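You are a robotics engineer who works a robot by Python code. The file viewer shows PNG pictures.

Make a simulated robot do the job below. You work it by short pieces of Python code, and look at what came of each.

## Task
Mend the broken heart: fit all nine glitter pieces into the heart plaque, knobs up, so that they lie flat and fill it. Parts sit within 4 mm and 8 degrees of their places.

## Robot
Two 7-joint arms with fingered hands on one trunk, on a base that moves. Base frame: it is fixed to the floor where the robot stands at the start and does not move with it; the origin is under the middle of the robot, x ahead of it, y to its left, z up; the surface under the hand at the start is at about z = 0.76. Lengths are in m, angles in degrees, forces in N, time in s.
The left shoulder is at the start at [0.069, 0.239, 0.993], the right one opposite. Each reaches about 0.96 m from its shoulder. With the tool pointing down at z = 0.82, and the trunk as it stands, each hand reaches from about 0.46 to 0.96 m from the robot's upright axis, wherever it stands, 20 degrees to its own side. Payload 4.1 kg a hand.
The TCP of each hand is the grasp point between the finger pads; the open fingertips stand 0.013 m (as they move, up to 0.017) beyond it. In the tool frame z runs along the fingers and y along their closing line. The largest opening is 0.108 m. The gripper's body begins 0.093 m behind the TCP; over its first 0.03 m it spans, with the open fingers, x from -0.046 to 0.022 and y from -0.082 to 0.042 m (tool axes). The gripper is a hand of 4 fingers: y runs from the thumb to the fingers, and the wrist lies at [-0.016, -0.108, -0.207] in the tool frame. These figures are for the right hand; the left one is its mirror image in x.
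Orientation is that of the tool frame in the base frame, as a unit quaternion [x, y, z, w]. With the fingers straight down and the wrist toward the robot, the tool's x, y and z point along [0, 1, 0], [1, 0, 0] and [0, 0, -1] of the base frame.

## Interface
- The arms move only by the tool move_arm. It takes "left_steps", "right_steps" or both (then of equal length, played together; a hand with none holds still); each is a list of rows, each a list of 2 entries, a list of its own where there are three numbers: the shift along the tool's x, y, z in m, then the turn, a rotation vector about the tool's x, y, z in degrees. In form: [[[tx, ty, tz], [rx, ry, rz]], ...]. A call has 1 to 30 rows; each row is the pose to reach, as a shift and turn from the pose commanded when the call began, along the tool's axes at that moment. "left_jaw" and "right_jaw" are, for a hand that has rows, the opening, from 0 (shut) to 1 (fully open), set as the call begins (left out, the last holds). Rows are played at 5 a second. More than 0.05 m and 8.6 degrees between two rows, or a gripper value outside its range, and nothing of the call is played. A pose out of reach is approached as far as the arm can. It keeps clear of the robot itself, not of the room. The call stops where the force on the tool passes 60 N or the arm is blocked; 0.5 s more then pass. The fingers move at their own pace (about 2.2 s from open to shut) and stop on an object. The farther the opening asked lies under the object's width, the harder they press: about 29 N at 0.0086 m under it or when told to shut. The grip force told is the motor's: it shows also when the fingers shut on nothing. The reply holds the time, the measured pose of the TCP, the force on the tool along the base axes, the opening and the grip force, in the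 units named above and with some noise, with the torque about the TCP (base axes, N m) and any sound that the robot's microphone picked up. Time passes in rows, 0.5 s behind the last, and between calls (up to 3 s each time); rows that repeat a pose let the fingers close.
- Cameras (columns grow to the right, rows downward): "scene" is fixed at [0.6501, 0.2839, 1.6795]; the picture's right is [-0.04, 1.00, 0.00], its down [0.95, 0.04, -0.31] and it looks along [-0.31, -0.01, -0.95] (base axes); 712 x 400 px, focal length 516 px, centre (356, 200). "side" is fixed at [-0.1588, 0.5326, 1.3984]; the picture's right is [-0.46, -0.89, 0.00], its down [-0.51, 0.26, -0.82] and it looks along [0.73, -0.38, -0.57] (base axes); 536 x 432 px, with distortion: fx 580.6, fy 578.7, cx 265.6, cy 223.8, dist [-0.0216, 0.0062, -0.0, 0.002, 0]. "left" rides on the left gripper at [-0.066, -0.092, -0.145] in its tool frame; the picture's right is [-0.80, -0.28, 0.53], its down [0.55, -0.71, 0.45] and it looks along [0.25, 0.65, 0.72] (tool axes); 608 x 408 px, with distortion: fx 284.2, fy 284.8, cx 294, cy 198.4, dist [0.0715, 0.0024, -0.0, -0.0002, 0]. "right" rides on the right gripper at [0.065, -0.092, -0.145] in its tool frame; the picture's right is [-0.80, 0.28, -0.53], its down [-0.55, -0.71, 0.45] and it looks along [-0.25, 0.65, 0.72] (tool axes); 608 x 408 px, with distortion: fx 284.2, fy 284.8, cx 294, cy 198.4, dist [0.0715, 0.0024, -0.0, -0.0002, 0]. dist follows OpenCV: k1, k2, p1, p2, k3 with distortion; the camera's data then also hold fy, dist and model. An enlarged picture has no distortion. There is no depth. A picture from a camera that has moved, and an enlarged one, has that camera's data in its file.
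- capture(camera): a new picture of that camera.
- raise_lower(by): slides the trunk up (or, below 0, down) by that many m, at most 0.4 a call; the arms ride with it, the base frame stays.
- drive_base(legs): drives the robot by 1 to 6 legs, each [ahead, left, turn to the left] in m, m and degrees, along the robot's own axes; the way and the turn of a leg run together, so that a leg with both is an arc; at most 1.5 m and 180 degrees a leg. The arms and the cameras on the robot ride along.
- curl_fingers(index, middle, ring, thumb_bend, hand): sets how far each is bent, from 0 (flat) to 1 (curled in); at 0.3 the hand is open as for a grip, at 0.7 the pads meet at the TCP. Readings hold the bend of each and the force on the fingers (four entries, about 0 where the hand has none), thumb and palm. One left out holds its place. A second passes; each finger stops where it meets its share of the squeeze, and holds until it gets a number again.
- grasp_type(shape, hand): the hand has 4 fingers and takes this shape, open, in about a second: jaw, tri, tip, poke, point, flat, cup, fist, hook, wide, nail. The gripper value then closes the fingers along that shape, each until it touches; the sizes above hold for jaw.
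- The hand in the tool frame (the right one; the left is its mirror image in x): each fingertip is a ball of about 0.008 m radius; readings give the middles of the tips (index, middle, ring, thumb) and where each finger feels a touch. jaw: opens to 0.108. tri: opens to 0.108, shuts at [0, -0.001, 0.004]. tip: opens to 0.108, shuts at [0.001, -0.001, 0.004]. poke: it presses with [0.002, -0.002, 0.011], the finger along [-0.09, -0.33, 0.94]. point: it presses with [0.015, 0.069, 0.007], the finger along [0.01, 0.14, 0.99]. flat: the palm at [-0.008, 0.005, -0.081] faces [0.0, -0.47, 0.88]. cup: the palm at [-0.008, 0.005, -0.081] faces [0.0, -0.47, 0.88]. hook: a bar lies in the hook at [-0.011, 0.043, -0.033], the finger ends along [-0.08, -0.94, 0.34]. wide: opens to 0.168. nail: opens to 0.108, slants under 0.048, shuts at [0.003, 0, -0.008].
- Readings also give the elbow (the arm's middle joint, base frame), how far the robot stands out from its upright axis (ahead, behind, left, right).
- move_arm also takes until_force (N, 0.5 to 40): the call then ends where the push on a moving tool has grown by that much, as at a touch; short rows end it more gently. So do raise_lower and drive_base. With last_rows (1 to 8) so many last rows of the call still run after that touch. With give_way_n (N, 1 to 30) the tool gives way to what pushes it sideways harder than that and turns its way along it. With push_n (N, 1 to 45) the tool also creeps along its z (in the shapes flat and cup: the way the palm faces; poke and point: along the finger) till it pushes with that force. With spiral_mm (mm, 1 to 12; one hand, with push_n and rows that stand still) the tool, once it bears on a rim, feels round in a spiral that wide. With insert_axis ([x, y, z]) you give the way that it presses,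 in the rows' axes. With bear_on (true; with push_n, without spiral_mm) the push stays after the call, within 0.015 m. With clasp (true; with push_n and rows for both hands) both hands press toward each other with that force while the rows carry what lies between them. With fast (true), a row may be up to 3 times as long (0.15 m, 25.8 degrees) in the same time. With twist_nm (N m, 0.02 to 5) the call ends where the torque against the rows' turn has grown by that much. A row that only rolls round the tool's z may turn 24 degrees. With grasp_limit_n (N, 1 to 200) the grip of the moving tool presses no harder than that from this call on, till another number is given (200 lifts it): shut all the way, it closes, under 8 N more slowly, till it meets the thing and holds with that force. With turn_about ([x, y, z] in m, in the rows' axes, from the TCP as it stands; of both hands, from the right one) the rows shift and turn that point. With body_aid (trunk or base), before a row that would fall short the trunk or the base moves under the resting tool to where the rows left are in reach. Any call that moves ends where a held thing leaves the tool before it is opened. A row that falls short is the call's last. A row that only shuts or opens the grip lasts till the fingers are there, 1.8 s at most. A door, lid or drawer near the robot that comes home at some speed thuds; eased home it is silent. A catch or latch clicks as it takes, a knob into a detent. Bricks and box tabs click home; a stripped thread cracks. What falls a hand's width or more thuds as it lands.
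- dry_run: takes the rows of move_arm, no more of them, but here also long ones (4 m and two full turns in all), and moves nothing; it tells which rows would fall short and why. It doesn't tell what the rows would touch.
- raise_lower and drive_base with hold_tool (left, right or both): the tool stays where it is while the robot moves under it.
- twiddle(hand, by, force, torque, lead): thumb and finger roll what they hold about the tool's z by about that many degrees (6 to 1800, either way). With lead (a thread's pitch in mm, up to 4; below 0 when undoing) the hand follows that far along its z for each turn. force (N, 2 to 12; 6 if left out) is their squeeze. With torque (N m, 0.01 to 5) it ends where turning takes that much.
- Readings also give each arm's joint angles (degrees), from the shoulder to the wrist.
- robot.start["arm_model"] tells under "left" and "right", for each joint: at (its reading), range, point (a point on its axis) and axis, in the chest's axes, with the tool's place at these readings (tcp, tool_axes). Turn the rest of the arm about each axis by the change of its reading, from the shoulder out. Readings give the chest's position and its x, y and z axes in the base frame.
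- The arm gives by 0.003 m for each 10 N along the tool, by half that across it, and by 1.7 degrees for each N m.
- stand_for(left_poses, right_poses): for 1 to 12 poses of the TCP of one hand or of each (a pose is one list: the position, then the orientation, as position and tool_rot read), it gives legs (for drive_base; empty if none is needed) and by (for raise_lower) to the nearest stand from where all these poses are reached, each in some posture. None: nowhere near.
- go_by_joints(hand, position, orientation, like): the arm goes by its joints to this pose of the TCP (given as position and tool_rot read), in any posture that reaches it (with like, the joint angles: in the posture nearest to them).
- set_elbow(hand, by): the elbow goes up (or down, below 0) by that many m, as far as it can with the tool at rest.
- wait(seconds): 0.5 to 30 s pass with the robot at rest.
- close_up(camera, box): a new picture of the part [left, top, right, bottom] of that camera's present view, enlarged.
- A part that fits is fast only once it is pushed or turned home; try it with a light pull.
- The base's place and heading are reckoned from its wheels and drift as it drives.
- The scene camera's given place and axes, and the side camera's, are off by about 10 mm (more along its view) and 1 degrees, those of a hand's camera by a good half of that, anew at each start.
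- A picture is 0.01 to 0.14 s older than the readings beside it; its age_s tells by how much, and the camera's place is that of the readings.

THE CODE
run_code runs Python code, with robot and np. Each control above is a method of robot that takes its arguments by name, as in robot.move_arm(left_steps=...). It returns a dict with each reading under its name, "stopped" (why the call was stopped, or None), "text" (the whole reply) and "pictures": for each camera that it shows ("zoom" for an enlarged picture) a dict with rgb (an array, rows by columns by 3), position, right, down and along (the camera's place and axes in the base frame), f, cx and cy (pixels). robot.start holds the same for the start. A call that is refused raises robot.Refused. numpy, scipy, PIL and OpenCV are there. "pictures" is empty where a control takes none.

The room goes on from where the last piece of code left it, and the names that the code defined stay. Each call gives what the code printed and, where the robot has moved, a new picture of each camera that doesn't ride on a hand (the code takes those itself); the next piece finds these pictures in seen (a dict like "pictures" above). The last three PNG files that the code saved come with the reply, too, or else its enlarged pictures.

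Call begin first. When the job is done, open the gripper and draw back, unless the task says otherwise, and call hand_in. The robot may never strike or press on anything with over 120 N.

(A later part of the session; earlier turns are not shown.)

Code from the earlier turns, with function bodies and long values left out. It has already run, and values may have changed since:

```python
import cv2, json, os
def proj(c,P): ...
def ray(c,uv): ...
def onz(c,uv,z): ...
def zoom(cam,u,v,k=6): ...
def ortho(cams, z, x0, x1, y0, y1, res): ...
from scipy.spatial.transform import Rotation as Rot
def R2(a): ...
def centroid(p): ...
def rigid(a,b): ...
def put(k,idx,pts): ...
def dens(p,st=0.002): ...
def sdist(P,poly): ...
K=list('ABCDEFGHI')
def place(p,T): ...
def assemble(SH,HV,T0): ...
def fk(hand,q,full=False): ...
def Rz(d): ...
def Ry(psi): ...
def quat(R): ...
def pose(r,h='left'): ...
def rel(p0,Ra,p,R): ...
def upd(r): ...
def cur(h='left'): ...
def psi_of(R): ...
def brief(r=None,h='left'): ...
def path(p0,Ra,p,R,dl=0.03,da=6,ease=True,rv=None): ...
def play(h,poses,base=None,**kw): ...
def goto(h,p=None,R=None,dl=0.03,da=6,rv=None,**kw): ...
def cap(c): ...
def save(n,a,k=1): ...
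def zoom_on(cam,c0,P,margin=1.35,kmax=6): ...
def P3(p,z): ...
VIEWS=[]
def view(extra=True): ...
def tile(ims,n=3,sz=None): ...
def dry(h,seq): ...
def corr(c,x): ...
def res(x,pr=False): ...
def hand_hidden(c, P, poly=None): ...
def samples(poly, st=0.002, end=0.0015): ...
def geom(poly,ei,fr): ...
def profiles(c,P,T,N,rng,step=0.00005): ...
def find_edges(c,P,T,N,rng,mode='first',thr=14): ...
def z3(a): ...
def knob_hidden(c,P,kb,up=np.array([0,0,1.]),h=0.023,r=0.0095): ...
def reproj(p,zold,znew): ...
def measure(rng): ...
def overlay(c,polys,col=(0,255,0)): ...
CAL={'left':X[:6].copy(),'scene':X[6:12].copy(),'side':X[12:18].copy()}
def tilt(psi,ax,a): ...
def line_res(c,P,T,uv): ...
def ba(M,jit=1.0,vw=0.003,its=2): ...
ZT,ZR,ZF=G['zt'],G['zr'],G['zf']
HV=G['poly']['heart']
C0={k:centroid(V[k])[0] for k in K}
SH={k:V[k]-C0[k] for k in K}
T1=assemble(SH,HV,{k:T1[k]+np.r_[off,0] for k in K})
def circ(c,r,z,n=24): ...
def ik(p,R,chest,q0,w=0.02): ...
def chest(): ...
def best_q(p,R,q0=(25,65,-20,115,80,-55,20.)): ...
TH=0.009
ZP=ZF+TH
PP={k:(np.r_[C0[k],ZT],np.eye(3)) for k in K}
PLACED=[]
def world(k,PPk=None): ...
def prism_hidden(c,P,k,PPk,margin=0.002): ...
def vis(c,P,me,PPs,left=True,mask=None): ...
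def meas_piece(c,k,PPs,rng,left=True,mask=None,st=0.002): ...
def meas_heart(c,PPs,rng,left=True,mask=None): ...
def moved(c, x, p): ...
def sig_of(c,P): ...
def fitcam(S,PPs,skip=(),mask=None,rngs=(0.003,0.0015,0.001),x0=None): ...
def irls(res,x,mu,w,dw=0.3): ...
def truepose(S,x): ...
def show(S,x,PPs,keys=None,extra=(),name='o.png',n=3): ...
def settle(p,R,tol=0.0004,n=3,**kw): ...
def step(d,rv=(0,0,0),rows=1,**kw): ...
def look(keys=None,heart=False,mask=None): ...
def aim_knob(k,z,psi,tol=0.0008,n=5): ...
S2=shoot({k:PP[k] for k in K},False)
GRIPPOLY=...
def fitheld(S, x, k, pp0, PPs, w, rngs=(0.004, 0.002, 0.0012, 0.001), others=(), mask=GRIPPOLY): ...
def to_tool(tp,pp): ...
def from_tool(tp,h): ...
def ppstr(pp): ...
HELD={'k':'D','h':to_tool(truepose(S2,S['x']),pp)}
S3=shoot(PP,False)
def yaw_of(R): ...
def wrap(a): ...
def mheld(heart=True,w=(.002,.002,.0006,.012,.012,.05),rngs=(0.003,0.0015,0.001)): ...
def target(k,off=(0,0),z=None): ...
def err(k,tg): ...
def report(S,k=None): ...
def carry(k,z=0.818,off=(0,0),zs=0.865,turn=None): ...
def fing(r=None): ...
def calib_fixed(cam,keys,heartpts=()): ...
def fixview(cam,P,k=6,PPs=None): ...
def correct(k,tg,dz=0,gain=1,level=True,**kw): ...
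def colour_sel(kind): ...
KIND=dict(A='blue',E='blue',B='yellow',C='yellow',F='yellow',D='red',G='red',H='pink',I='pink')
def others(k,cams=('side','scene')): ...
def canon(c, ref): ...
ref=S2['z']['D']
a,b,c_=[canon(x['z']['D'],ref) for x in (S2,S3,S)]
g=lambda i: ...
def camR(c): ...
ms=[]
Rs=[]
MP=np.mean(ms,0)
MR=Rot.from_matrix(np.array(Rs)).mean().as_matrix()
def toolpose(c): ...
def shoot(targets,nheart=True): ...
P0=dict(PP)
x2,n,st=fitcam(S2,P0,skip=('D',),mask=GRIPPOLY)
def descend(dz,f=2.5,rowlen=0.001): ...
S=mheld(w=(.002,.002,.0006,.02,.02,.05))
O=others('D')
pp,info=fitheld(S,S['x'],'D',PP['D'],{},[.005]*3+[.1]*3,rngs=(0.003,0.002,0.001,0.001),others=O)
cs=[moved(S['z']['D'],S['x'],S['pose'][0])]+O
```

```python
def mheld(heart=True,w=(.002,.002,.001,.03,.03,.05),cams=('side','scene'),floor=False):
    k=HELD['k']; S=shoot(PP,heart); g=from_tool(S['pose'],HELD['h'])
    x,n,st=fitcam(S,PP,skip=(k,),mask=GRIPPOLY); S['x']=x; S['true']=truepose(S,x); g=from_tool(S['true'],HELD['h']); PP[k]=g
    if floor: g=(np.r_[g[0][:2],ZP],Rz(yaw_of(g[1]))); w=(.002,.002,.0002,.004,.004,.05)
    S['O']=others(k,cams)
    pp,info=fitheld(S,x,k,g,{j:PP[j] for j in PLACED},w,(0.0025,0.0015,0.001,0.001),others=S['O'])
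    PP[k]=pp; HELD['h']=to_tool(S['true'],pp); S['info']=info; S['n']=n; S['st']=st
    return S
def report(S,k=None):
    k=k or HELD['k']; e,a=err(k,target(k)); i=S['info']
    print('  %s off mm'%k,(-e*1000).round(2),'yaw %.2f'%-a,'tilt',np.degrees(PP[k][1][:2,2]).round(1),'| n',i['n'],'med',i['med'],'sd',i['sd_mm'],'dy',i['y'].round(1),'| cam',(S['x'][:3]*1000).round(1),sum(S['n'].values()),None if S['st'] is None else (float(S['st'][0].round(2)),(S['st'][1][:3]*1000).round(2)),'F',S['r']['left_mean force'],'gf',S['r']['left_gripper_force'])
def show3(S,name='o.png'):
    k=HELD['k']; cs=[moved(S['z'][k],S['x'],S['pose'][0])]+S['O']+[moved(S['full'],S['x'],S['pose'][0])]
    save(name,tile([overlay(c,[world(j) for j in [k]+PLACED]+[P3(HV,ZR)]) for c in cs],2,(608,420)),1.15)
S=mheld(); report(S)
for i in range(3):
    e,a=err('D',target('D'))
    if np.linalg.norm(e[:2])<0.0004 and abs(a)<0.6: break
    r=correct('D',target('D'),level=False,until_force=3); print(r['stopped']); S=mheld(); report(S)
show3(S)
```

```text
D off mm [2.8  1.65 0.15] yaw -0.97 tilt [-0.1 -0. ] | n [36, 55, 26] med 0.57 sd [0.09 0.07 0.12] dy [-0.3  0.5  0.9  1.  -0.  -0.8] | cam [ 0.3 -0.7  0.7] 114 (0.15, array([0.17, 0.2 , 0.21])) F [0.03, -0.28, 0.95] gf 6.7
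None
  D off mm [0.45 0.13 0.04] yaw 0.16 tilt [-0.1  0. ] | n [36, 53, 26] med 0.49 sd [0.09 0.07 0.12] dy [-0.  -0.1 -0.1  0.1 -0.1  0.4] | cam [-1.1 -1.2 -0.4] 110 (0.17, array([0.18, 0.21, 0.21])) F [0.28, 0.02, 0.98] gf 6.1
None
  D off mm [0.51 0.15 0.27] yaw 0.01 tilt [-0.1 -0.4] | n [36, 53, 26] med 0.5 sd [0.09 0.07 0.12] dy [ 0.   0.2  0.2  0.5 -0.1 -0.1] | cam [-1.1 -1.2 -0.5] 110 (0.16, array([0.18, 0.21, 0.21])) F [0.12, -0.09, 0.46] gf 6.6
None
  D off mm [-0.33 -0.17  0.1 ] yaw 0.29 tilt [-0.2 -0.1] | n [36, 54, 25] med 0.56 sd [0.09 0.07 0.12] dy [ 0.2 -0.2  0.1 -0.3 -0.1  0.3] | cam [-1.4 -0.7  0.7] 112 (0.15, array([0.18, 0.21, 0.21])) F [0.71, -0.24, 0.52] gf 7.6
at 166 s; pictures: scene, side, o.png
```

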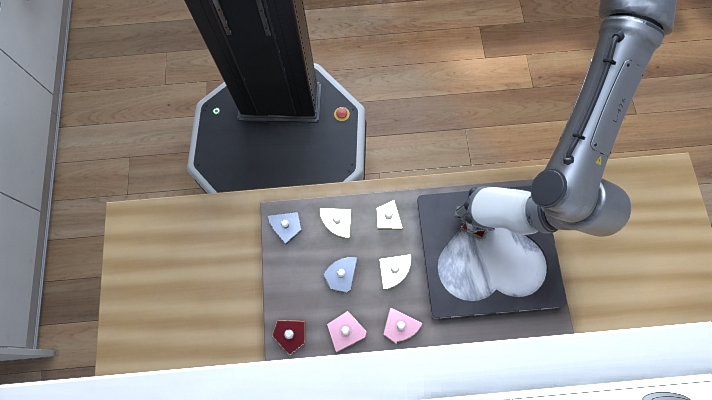

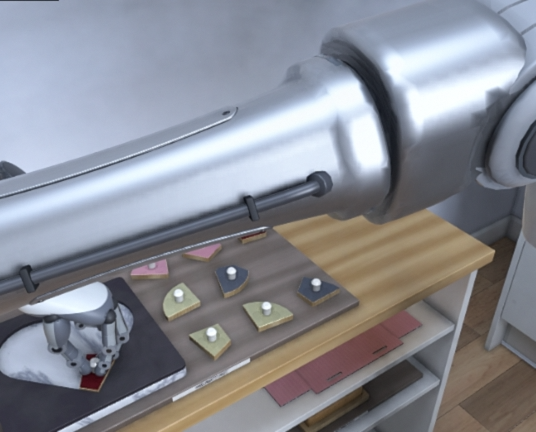

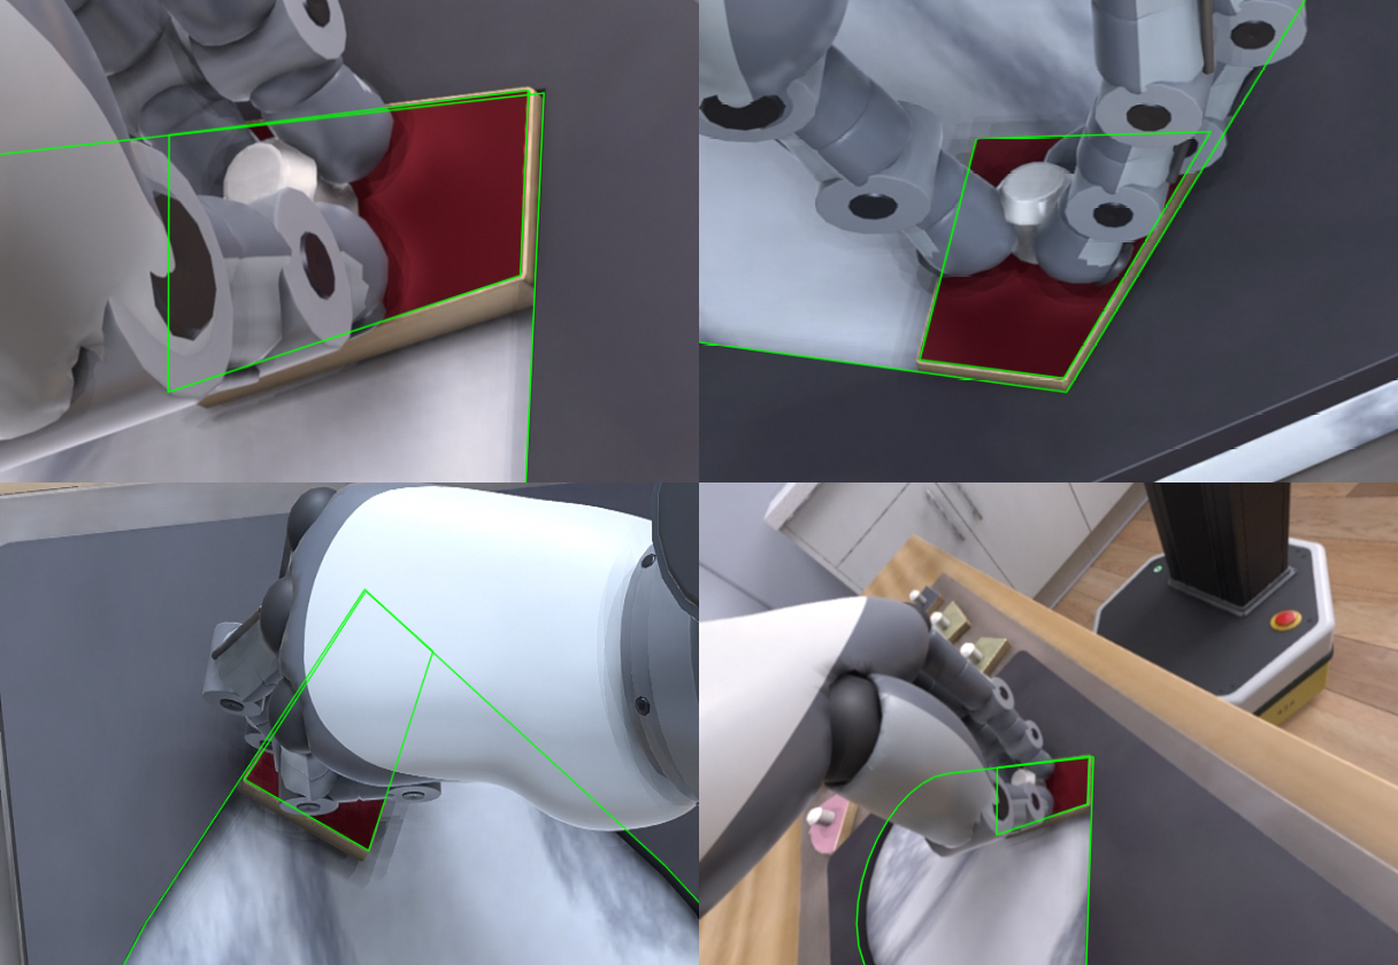

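```python
def fit_flat(k,cams,z=None,free=False,rngs=(0.002,0.0012,0.001)):
    # pose of a resting piece from fixed (or already corrected) cameras
    o0=np.r_[PP[k][0][:2],ZP if z is None else z]; Rp0=Rz(yaw_of(PP[k][1])); y=np.zeros(6)
    w=np.array([.003,.003,.002,.05,.05,.1] if free else [.003,.003,.00005,.0005,.0005,.1])
    def pp(y): return (o0+y[:3],Rot.from_rotvec(y[3:]).as_matrix()@Rp0)
    for rng in rngs:
        Q=dict(PP); Q[k]=pp(y); Ms=[]
        for c,lf in cams:
            P,T,uv=meas_piece(c,k,Q,rng,lf,st=0.0015)
            if not lf and len(P): g=colour_sel(KIND[k])(c,P@Q[k][1].T+Q[k][0],Q[k]); P,T,uv=P[g],T[g],uv[g]
            if len(P)>2: Ms.append((c,P,T,uv,sig_of(c,o0[None])))
        def res(y):
            o_,R=pp(y); return np.concatenate([line_res(c,P@R.T+o_,T@R.T,uv)/s for c,P,T,uv,s in Ms])
        y,cov,r=irls(res,y,np.zeros(6),w)
    return pp(y),[len(m[1]) for m in Ms],float(np.median(np.abs(r)).round(2))
def release(jaw=0.19,up=0.045):
    k=HELD['k']; r=upd(robot.move_arm(left_steps=[[[0,0,0],[0,0,0]]]*4,left_jaw=jaw)); fing(); 
    step((0,0,0.012),rows=4); step((0,0,up-0.012),rows=4); HELD.clear(); PLACED.append(k); PP[k]=(np.r_[PP[k][0][:2],ZP],Rz(yaw_of(PP[k][1])))
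    upd(robot.move_arm(left_steps=[[[0,0,0],[0,0,0]]]*2,left_jaw=0.3)); return k
def survey(keys=None,name='sv.png',update=True):
    c=corr(cap('scene'),CAL['scene']); zs=[]
    for k in (keys or PLACED):
        z=corr(zoom_on('scene',c,world(k),1.5),CAL['scene']); zs.append(z)
        pp,n,med=fit_flat(k,[(z,False)]); old=PP[k]
        if update: PP[k]=pp
        tg=target(k); print('  survey',k,'off mm',((pp[0]-tg[0])[:2]*1000).round(2),'yaw %.2f'%wrap(yaw_of(pp[1])-yaw_of(tg[1])),'moved',((pp[0]-old[0])[:2]*1000).round(2),n,med)
    uv=proj(c,np.r_[HV.mean(0)+[-0.018,0],ZR]); z=corr(zoom('scene',uv[0],uv[1],3.4),CAL['scene'])
    save(name,np.hstack([z['rgb'][:,120:-120],overlay(z,[world(j) for j in PLACED]+[P3(HV,ZR)])[:,120:-120]]),1.6)
release()
def over(k,psi,z=0.86):
    p,R=cur(); 
    if p[2]<z-0.005: goto('left',np.r_[p[:2],z],R)
    p,R=cur(); d=psi-psi_of(R); pn=np.r_[PP[k][0][:2],z]
    mid=[(p+(pn-p)*t,Ry(psi_of(R)+d*t)) for t in (0.33,0.66,1)]
    t=dry('left',mid+[(np.r_[pn[:2],0.795],Ry(psi))]); print('to',k,t)
    if 'every row' not in t: return False
    goto('left',pn,Ry(psi),rv=np.array([0,0,np.radians(d)]) if abs(d)>170 else None); brief(); return True
over('H',-30)
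survey()
```

```text
tips [[-9.5, 18.2, 3.9], [11.1, 18.6, 3.1], [1.5, -19.4, 2.8]] ff [0.0, 0.2, 0.0, 0.0, 0.1, 0.0] touch None gf 0.0 open 0.0225
to H every row is in reach
left p [0.6029 0.2512 0.8605] psi -29.8 z-axis [ 0.004  0.    -1.   ] F [-0.3, -0.3, 0.4] open 0.0332 gf 0.2 q [26.6, 55.3, -43.9, 115.4, 41.0, -56.8, 27.6] elb [0.2424, 0.5294, 1.0626] chest z 1.2551 stopped None
    ["left joints allow a turn about the tool's z of: [210.0, -90.0]"]
  survey D off mm [-0.36 -0.08] yaw -0.33 moved [-0.03  0.09] [112] 0.36
at 176 s; pictures: scene, side, sv.png
```

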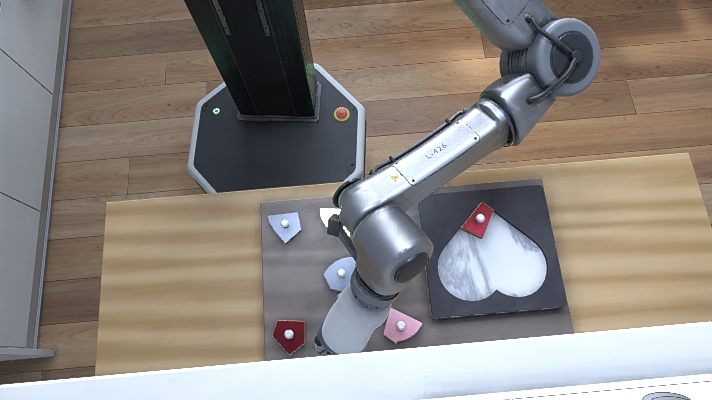

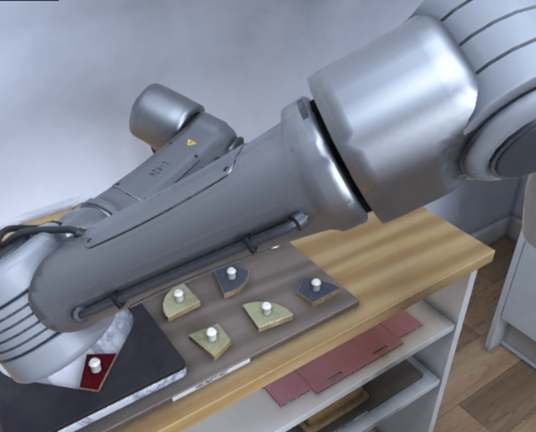

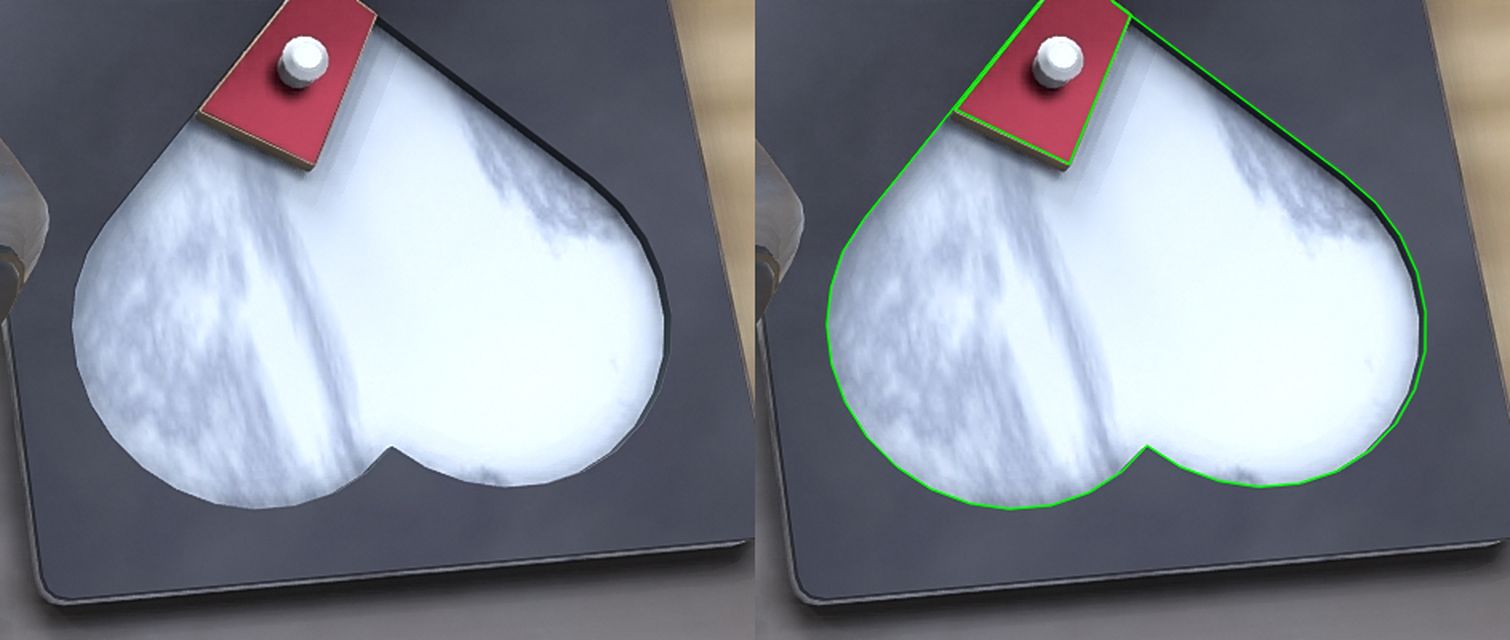

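```python
KOFF=np.array([0.0012,0.0003,0])
def survey(keys=None,name='sv.png',update=True):
    c=corr(cap('scene'),CAL['scene'])
    for k in (keys or PLACED):
        z=corr(zoom_on('scene',c,world(k),1.5),CAL['scene'])
        pp,n,med=fit_flat(k,[(z,False)]); old=PP[k]
        good=n[0]>55
        if update and good: PP[k]=pp
        tg=target(k); print('  survey',k,'off mm',((pp[0]-tg[0])[:2]*1000).round(2),'yaw %.2f'%wrap(yaw_of(pp[1])-yaw_of(tg[1])),'moved',((pp[0]-old[0])[:2]*1000).round(2),n,med,'' if good else 'NOT USED')
    uv=proj(c,np.array([0.452,0.505,ZR])); z=corr(zoom('scene',uv[0],uv[1],3.6),CAL['scene'])
    save(name,np.hstack([z['rgb'][:,130:-130],overlay(z,[world(j) for j in PLACED]+[P3(HV,ZR)])[:,130:-130]]),1.5)
def pick(k,psi,ztop=None,hz=0.0122,f=8):
    zt=PP[k][0][2] if ztop is None else ztop
    p,R=cur(); goto('left',np.r_[PP[k][0][:2],zt+0.036],Ry(psi),dl=0.012)
    S=aim_knob(k,zt+0.036,psi,0.0007,4); pt,Rt=S['true']
    r=step((0,0,zt+hz+0.001-pt[2]),rows=8,until_force=3)
    if r['stopped']: print('touch on the way down',r['stopped']); return None
    S=look(); pt,Rt=S['true']; e=np.r_[PP[k][0][:2],zt+hz]-Rt@KOFF-pt; print('  at knob err',(e*1000).round(1))
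    if np.abs(e).max()>0.0006:
        step(e,rows=2,until_force=3); S=look(); pt,Rt=S['true']; e=np.r_[PP[k][0][:2],zt+hz]-Rt@KOFF-pt; print('  at knob err',(e*1000).round(1))
    r=upd(robot.move_arm(left_steps=[[[0,0,0],[0,0,0]]]*8,left_jaw=0.0,grasp_limit_n=f)); fing()
    if k in PLACED: PLACED.remove(k)
    HELD.update(k=k,h=to_tool(S['true'],PP[k]))
    S2=shoot(PP,False); tp=truepose(S2,S['x']); g=from_tool(tp,HELD['h'])
    pp,info=fitheld(S2,S['x'],k,g,{},[.003,.003,.0003,.01,.01,.1]); HELD['h']=to_tool(tp,pp); PP[k]=pp
    print('  in hand',(HELD['h'][0]*1000).round(1),info['n'],info['med'],info['y'])
    r=step((0,0,0.02),rows=5); fing()
    S3=shoot(PP,False); pp,info=fitheld(S3,np.zeros(6),k,from_tool(S3['pose'],HELD['h']),{},[.002,.002,.0004,.02,.02,.05]); HELD['h']=to_tool(S3['pose'],pp); PP[k]=pp
    print('  lifted ',(HELD['h'][0]*1000).round(1),info['n'],info['med'],info['y'])
    save('pk.png',tile([S['z'][k],overlay(S3['z'][k],[world(k)])],2)); return S3
if pick('H',-30) is not None and carry('H',0.822,(0.002,0.003)):
    S=mheld(); report(S); S=mheld(); report(S); show3(S)
```

```text
aim err [ 0.7 -1.   0.5] [-0.03 -0.31  0.05]
  aim err [0.3 0.7 0.2] [-0.15  0.12 -0.  ]
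  aim err [0.3 0.7 0.2] [-0.15  0.11 -0.  ]
  aim err [-0.7 -0.6 -0.6] [-0.01  0.09  0.01]
  at knob err [-0.1 -0.3  0.1]
   tips [[-9.1, 9.6, 3.1], [9.3, 10.8, 3.8], [-0.4, -12.0, 3.1]] ff [2.0, 4.2, 0.0, 0.0, 5.3, 0.0] touch [[-0.0036, 0.0052, 0.0007], [0.0053, 0.0071, 0.0031], None, [-0.0001, -0.007, 0.0018]] gf 7.2 open 0.0097
  in hand [ 1.2  2.8 12.1] [69] 0.71 [ 2.33 -0.97  0.06 -1.08  0.37 10.34]
   tips [[-9.1, 7.2, 3.8], [9.1, 10.4, 4.0], [-0.4, -10.8, 3.3]] ff [1.9, 5.6, 0.0, 0.0, 7.5, 0.0] touch [[-0.0052, 0.0056, 0.002], [0.0055, 0.0065, 0.0031], None, [-0.0014, -0.0075, 0.0015]] gf 7.8 open 0.0063
  lifted  [ 0.8  2.7 12. ] [69] 0.35 [-0.31 -0.29  0.1  -1.25  1.06 -0.77]
turn -68.8 to psi -98.8: every row is in reach
left p [0.4506 0.4624 0.8662] psi -98.6 z-axis [-0.    -0.002 -1.   ] F [-0.1, 1.0, -0.7] open 0.0059 gf 8.2 q [21.6, 82.4, -38.0, 101.7, 119.0, -68.9, -88.6] elb [0.1644, 0.6083, 1.2071] chest z 1.2551 stopped None
    ["left joints allow a turn about the tool's z of: [130.0, -50.0]"]
left p [0.4543 0.4618 0.8208] psi -98.8 z-axis [-0.    -0.004 -1.   ] F [-0.9, 0.4, 0.4] open 0.0059 gf 7.9 q [20.9, 77.6, -39.7, 97.5, 115.5, -68.2, -90.8] elb [0.1763, 0.6003, 1.1752] chest z 1.2551 stopped None
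    ["left joints allow a turn about the tool's z of: [130.0, -50.0]"]
  H off mm [ 4.56  1.88 13.37] yaw 0.30 tilt [2.7 0. ] | n [69, 83, 28] med 0.42 sd [0.08 0.06 0.1 ] dy [-0.1  0.4  1.  -0.3 -0.1  0.6] | cam [-1.1  0.1 -0.3] 172 (0.29, array([0.08, 0.09, 0.14])) F [-0.42, 0.07, -0.35] gf 8.4
  H off mm [ 4.62  1.82 13.43] yaw 0.35 tilt [ 2.6 -0. ] | n [69, 83, 27] med 0.47 sd [0.08 0.06 0.1 ] dy [ 0.   0.   0.   0.1 -0.   0. ] | cam [-1.1  0.1 -0.3] 172 (0.28, array([0.08, 0.09, 0.14])) F [0.1, 0.33, -0.17] gf 8.0
at 198 s; pictures: scene, side, pk.png, o.png
```

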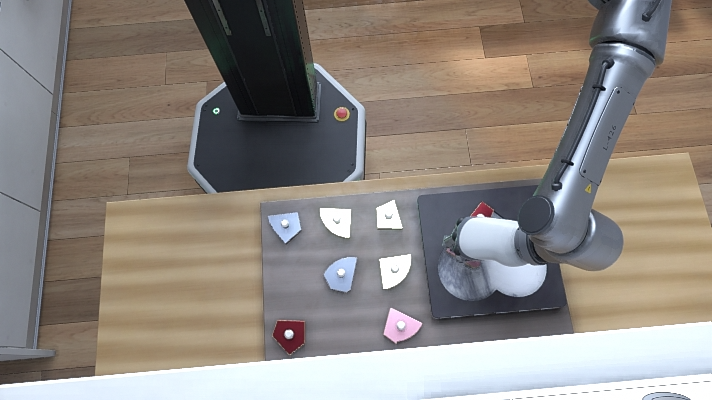

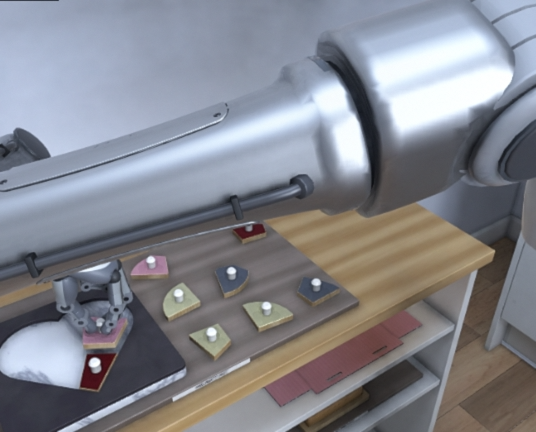

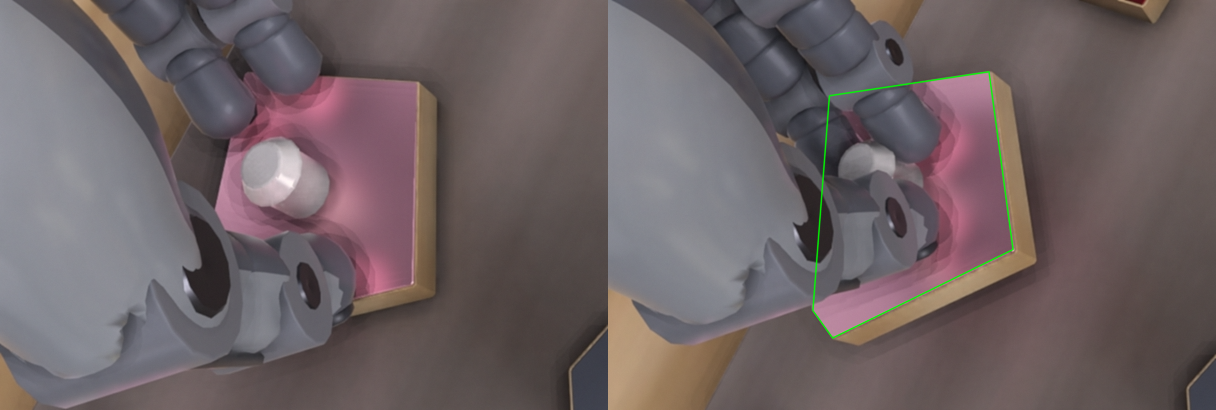

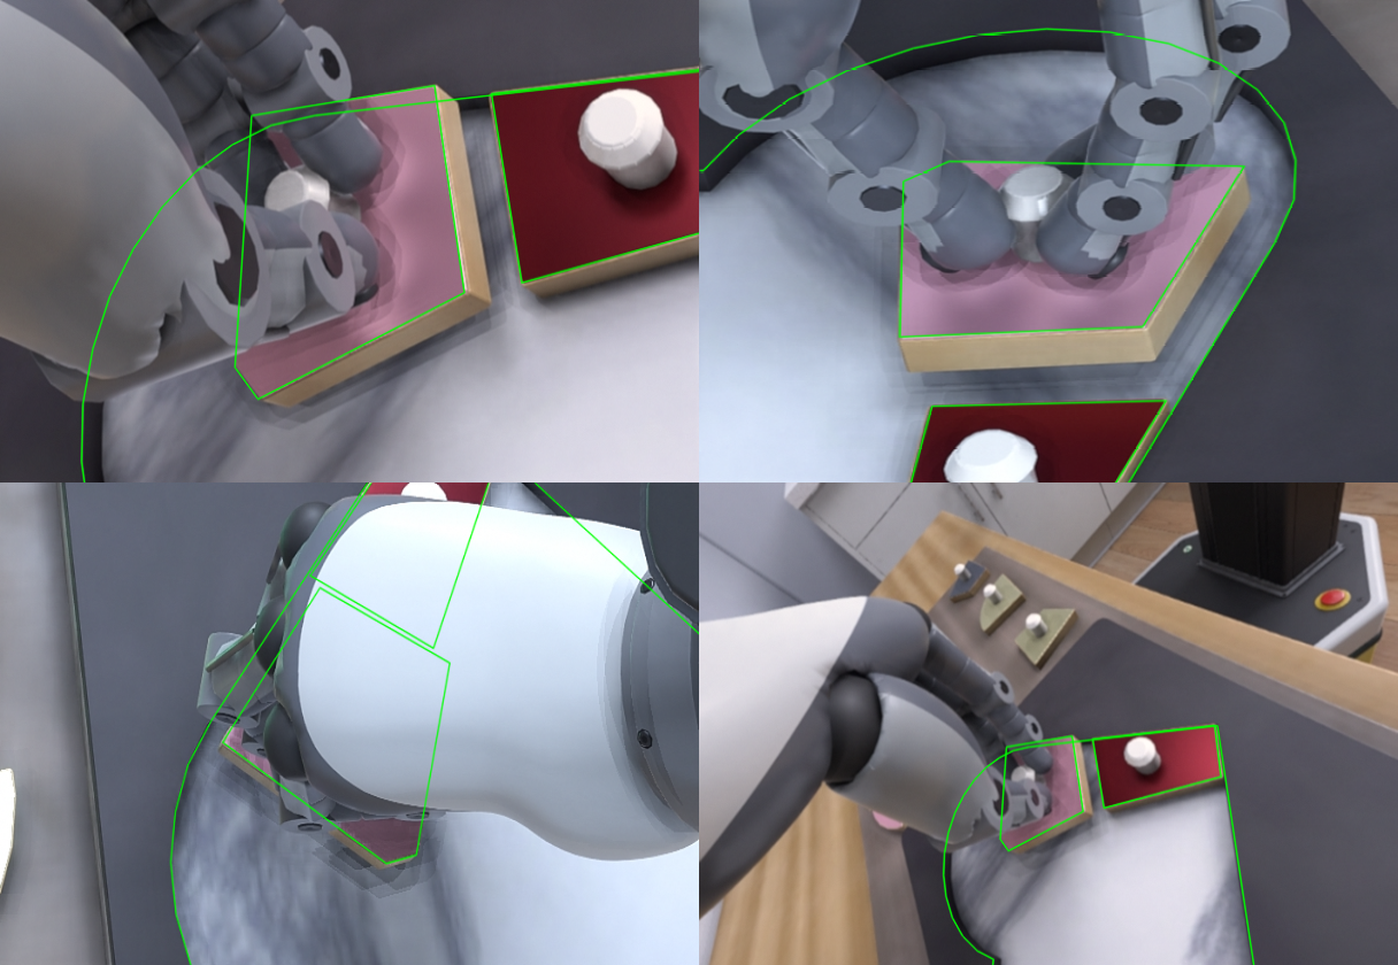

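```python
BEV=0.0004
DSH={k:np.vstack([dens(SH[k],0.002),SH[k]]) for k in K}
def clear(k,xy,yaw,detail=False):
    Rm=R2(np.radians(yaw)); P=DSH[k]@Rm.T+xy; poly=SH[k]@Rm.T+xy
    d={'rim':min((-sdist(P,HV)).min(),sdist(HV,poly).min())-BEV}
    for j in PLACED:
        Wj=world(j)[:,:2]
        if np.linalg.norm(PP[j][0][:2]-xy)<0.085: d[j]=min(sdist(P,Wj).min(),sdist(Wj,poly).min())-2*BEV
    return {a:round(b*1000,2) for a,b in d.items()} if detail else min(d.values())
def clear_now(k):
    o_,R=PP[k]; return clear(k,(o_-R[:,2]*TH)[:2],yaw_of(R),True)
def entry(k,cap_=0.0025,rmax=0.006):
    y=np.degrees(T1[k][2]); best=None
    for dx in np.arange(-rmax,rmax+1e-9,0.0005):
        for dy in np.arange(-rmax,rmax+1e-9,0.0005):
            r=np.hypot(dx,dy)
            if r>rmax: continue
            c=clear(k,T1[k][:2]+[dx,dy],y); s=min(c,cap_)-0.1*r
            if best is None or s>best[0]: best=(s,np.array([dx,dy]),c)
    return best[1],best[2]
def outward(k,m=0.0003):
    d=T1[k][:2]-T1['G'][:2]; return d/np.linalg.norm(d)*m if k!='G' else np.zeros(2)
def hover_align(k,off,cbest,zh=0.0115,n=6):
    need=min(0.0015,0.65*cbest)
    for i in range(n):
        cl=min(clear_now(k).values())/1000; e,a=err(k,target(k,off)); tl=np.degrees(np.linalg.norm(PP[k][1][:2,2])); dz=ZP+zh-PP[k][0][2]
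        if cl>=need and tl<1.3 and abs(dz)<0.002 and abs(a)<1.5 and np.linalg.norm(e[:2])<0.003: return True
        correct(k,target(k,off),dz=dz if abs(dz)>0.001 else 0,until_force=3); S=mheld(); report(S); print('     clear',clear_now(k)); HELD['S']=S
    return False
def lower(k):
    r=descend(PP[k][0][2]-ZP+0.002); S=mheld(); report(S); print('     clear',clear_now(k)); HELD['S']=S
    return abs(PP[k][0][2]-ZP)<0.0009 and np.degrees(np.linalg.norm(PP[k][1][:2,2]))<1.5
def slide(k,off,n=5,tol=0.00035):
    for i in range(n):
        e,a=err(k,target(k,off))
        if np.linalg.norm(e[:2])<tol and abs(a)<0.6: return True
        r=correct(k,target(k,off),level=False,until_force=3); S=mheld(); report(S); print('     clear',clear_now(k),r['stopped'] and 'FORCE'); HELD['S']=S
        if r['stopped']: return False
    return False
off,cb=entry('H'); print(off,cb)
if hover_align('H',off,cb) and lower('H'): print(slide('H',outward('H')))
show3(HELD['S'])
```

```text
[0.002 0.001] 0.0026097171806559343
  H off mm [ 1.98  0.67 11.9 ] yaw 0.45 tilt [ 0.3 -0.2] | n [69, 83, 34] med 0.49 sd [0.08 0.06 0.1 ] dy [-0.   0.1 -0.1  0.1  0.4  0.1] | cam [-0.1 -0.5  0.8] 174 (0.28, array([0.08, 0.09, 0.13])) F [0.15, -0.33, -0.11] gf 8.2
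     clear {'rim': np.float64(2.16), 'D': np.float64(2.98)}
  descend: stopped in row 14 (left  F [0.4, -0.2, 0.6]
  H off mm [1.84 0.82 0.31] yaw 0.55 tilt [0.9 0.1] | n [69, 83, 32] med 0.61 sd [0.08 0.06 0.11] dy [-0.2 -0.   0.3 -0.2  0.7  0.1] | cam [-0.1 -0.3 -0.5] 172 (0.27, array([0.07, 0.09, 0.13])) F [-0.14, 0.78, 0.8] gf 8.0
     clear {'rim': np.float64(2.06), 'D': np.float64(2.68)}
  H off mm [ 0.13 -0.2   0.36] yaw -0.91 tilt [0.9 0. ] | n [69, 83, 32] med 0.62 sd [0.08 0.06 0.1 ] dy [-0.3  0.1  0.   0.  -0.2 -1. ] | cam [-0.1 -0.7  0.1] 170 (0.28, array([0.07, 0.1 , 0.13])) F [0.42, -0.4, 0.56] gf 7.7
     clear {'rim': np.float64(0.26), 'D': np.float64(1.68)} None
  H off mm [ 0.16 -0.28  0.26] yaw -1.01 tilt [1.2 0.3] | n [70, 83, 32] med 0.6 sd [0.08 0.06 0.11] dy [ 0.   0.1 -0.2 -0.3  0.2 -0.6] | cam [ 1.2 -1.2  1. ] 170 (0.3, array([0.07, 0.1 , 0.14])) F [0.09, 0.59, 0.4] gf 8.3
     clear {'rim': np.float64(0.1), 'D': np.float64(1.68)} None
  H off mm [-0.47 -0.01  0.42] yaw 0.31 tilt [ 0.8 -0. ] | n [70, 83, 32] med 0.72 sd [0.08 0.06 0.11] dy [ 0.2  0.5  0.1  0.5 -0.4  0.1] | cam [-0.4 -1.  -0.5] 172 (0.28, array([0.07, 0.1 , 0.13])) F [1.44, 0.44, 1.5] gf 8.0
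     clear {'rim': np.float64(0.11), 'D': np.float64(1.02)} None
  H off mm [-0.43 -0.1   0.29] yaw 0.27 tilt [ 1.  -0.1] | n [70, 83, 32] med 0.62 sd [0.08 0.06 0.11] dy [ 0.1 -0.3 -0.2 -0.   0.2 -0. ] | cam [-0.4 -1.  -0.5] 172 (0.27, array([0.07, 0.1 , 0.13])) F [0.16, 1.09, 1.26] gf 7.9
     clear {'rim': np.float64(0.06), 'D': np.float64(1.08)} None
  H off mm [-0.36 -0.16  0.21] yaw 0.15 tilt [1.1 0.1] | n [70, 83, 32] med 0.58 sd [0.08 0.06 0.11] dy [ 0.  -0.  -0.1 -0.1  0.1 -0.1] | cam [-0.3 -0.9 -0.5] 172 (0.28, array([0.07, 0.1 , 0.13])) F [0.46, 1.01, 1.2] gf 7.9
     clear {'rim': np.float64(0.07), 'D': np.float64(1.21)} None
False
at 210 s; pictures: scene, side, o.png
```

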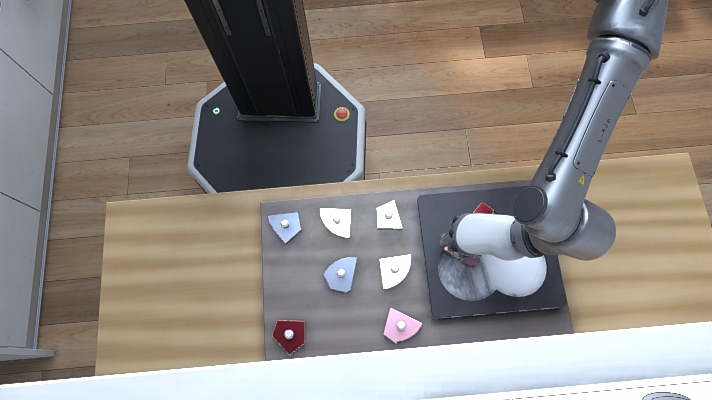

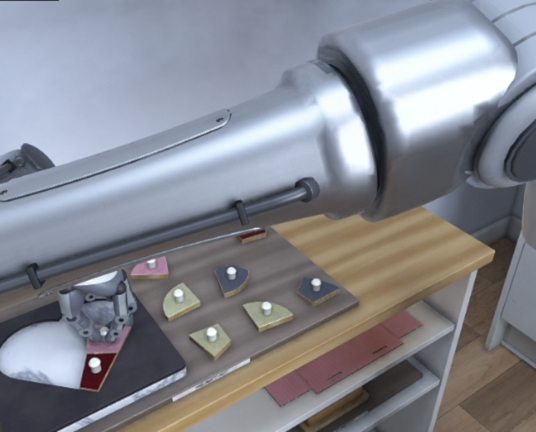

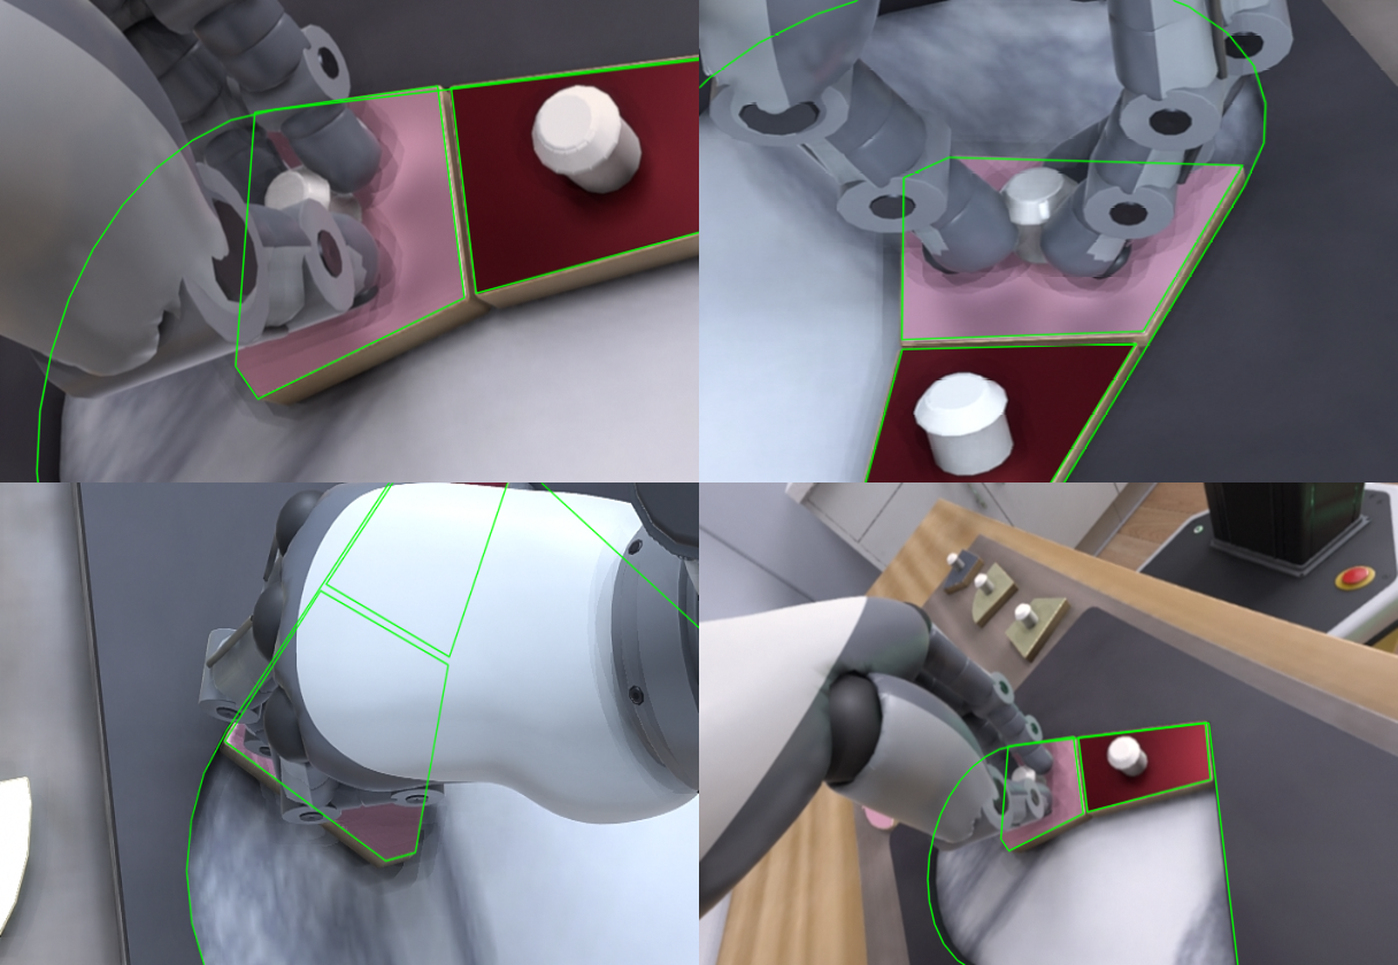

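```python
def clear_now(k):
    o_,R=PP[k]; return {a:float(b) for a,b in clear(k,(o_-R[:,2]*TH)[:2],yaw_of(R),True).items()}
def park():
    p,R=cur(); goto('left',np.r_[p[:2],0.87],R); a=np.clip(psi_of(R),-60,-20); goto('left',(0.56,0.22,0.88),Ry(a))
release(); park(); survey()
if over('F',15):
    off,cb=entry('F'); print(off,cb)
    if pick('F',15,hz=0.0132) is not None and carry('F',0.822,off):
        S=mheld(); report(S); S=mheld(); report(S); HELD['S']=S; show3(S); print(clear_now('F'))
```

```text
tips [[-8.7, 17.3, 5.0], [8.8, 17.9, 3.7], [0.8, -19.5, 2.9]] ff [3.5, 0.0, 0.0, 0.1, 0.1, 0.0] touch [[-0.0143, 0.0174, 0.0131], None, None, None] gf 0.0 open 0.0183
  survey D off mm [-0.17 -0.16] yaw -0.22 moved [ 0.19 -0.08] [112] 0.22 
  survey H off mm [-0.13 -0.68] yaw -0.97 moved [ 0.23 -0.51] [49] 0.3 NOT USED
to F every row is in reach
left p [0.4938 0.3343 0.8607] psi 15.4 z-axis [ 0.002 -0.007 -1.   ] F [0.8, 0.7, 0.0] open 0.0283 gf 0.1 q [4.3, 52.8, -32.6, 131.6, 11.3, -82.3, 68.0] elb [0.1184, 0.5332, 1.0131] chest z 1.2548 stopped None
    ["left joints allow a turn about the tool's z of: [260.0, -40.0]"]
[-0.0005  0.0005] 0.0010067720231078953
  aim err [ 0.7  0.8 -0.7] [-0.13 -0.14  0.17]
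  aim err [-0.1  0.5 -0.8] [-0.17 -0.08  0.16]
  at knob err [ 0.2  1.  -0.3]
  at knob err [ 0.3 -0.2 -0.3]
   tips [[-10.1, 7.8, 4.5], [9.9, 12.2, 4.1], [-0.6, -9.6, 2.9]] ff [2.6, 3.7, 0.0, 0.1, 6.0, 0.1] touch [[-0.0051, 0.0059, 0.0018], [0.0064, 0.008, 0.0012], None, [-0.001, -0.0052, 0.0022]] gf 8.0 open 0.0055
  in hand [ 2.2  0.4 13.5] [69] 0.71 [-0.54  1.26  0.02 -0.46  0.24  3.54]
   tips [[-9.9, 7.3, 4.3], [9.9, 12.2, 4.1], [-1.6, -8.9, 2.9]] ff [3.0, 5.1, 0.0, 0.0, 7.4, 0.0] touch [[-0.0051, 0.0063, 0.0005], [0.0059, 0.0088, 0.0032], None, [-0.0004, -0.0054, 0.0025]] gf 7.6 open 0.0048
  lifted  [ 2.   0.3 13.5] [69] 0.34 [ 0.01 -0.2   0.03 -0.76  0.56  0.35]
turn -132.7 to psi -117.9: every row is in reach
left p [0.4938 0.4332 0.8654] psi -117.9 z-axis [ 0.007 -0.004 -1.   ] F [-1.0, -0.1, -0.7] open 0.004 gf 8.3 q [33.2, 72.6, -43.0, 94.4, 114.0, -83.5, -98.3] elb [0.2306, 0.5831, 1.1739] chest z 1.2573 stopped None
    ["left joints allow a turn about the tool's z of: [110.0, -70.0]"]
left p [0.4928 0.4331 0.8196] psi -118.0 z-axis [ 0. -0. -1.] F [-0.3, -0.3, -0.3] open 0.0038 gf 8.0 q [31.7, 68.7, -44.5, 90.6, 110.6, -82.2, -100.7] elb [0.2338, 0.5713, 1.1493] chest z 1.2573 stopped None
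    ["left joints allow a turn about the tool's z of: [110.0, -70.0]"]
  F off mm [ 1.22  0.06 13.12] yaw -0.27 tilt [-0.3 -1.9] | n [67, 40, 12] med 0.09 sd [0.1  0.12 0.15] dy [ 0.4  1.6  2.5  0.4 -0.8 -0.1] | cam [-0.2  0.1 -0.7] 224 (0.48, array([0.09, 0.08, 0.14])) F [0.09, 0.21, -0.35] gf 8.1
  F off mm [ 1.16  0.16 13.25] yaw -0.65 tilt [-0.4 -1.7] | n [66, 40, 12] med 0.1 sd [0.1  0.12 0.15] dy [-0.1  0.   0.1 -0.2 -0.1 -0.4] | cam [-0.2  0.1 -0.7] 230 (0.45, array([0.08, 0.07, 0.12])) F [-0.1, 0.09, -0.35] gf 8.4
{'rim': -0.66, 'H': 2.26}
at 253 s; pictures: scene, side, sv.png, pk.png, o.png
```

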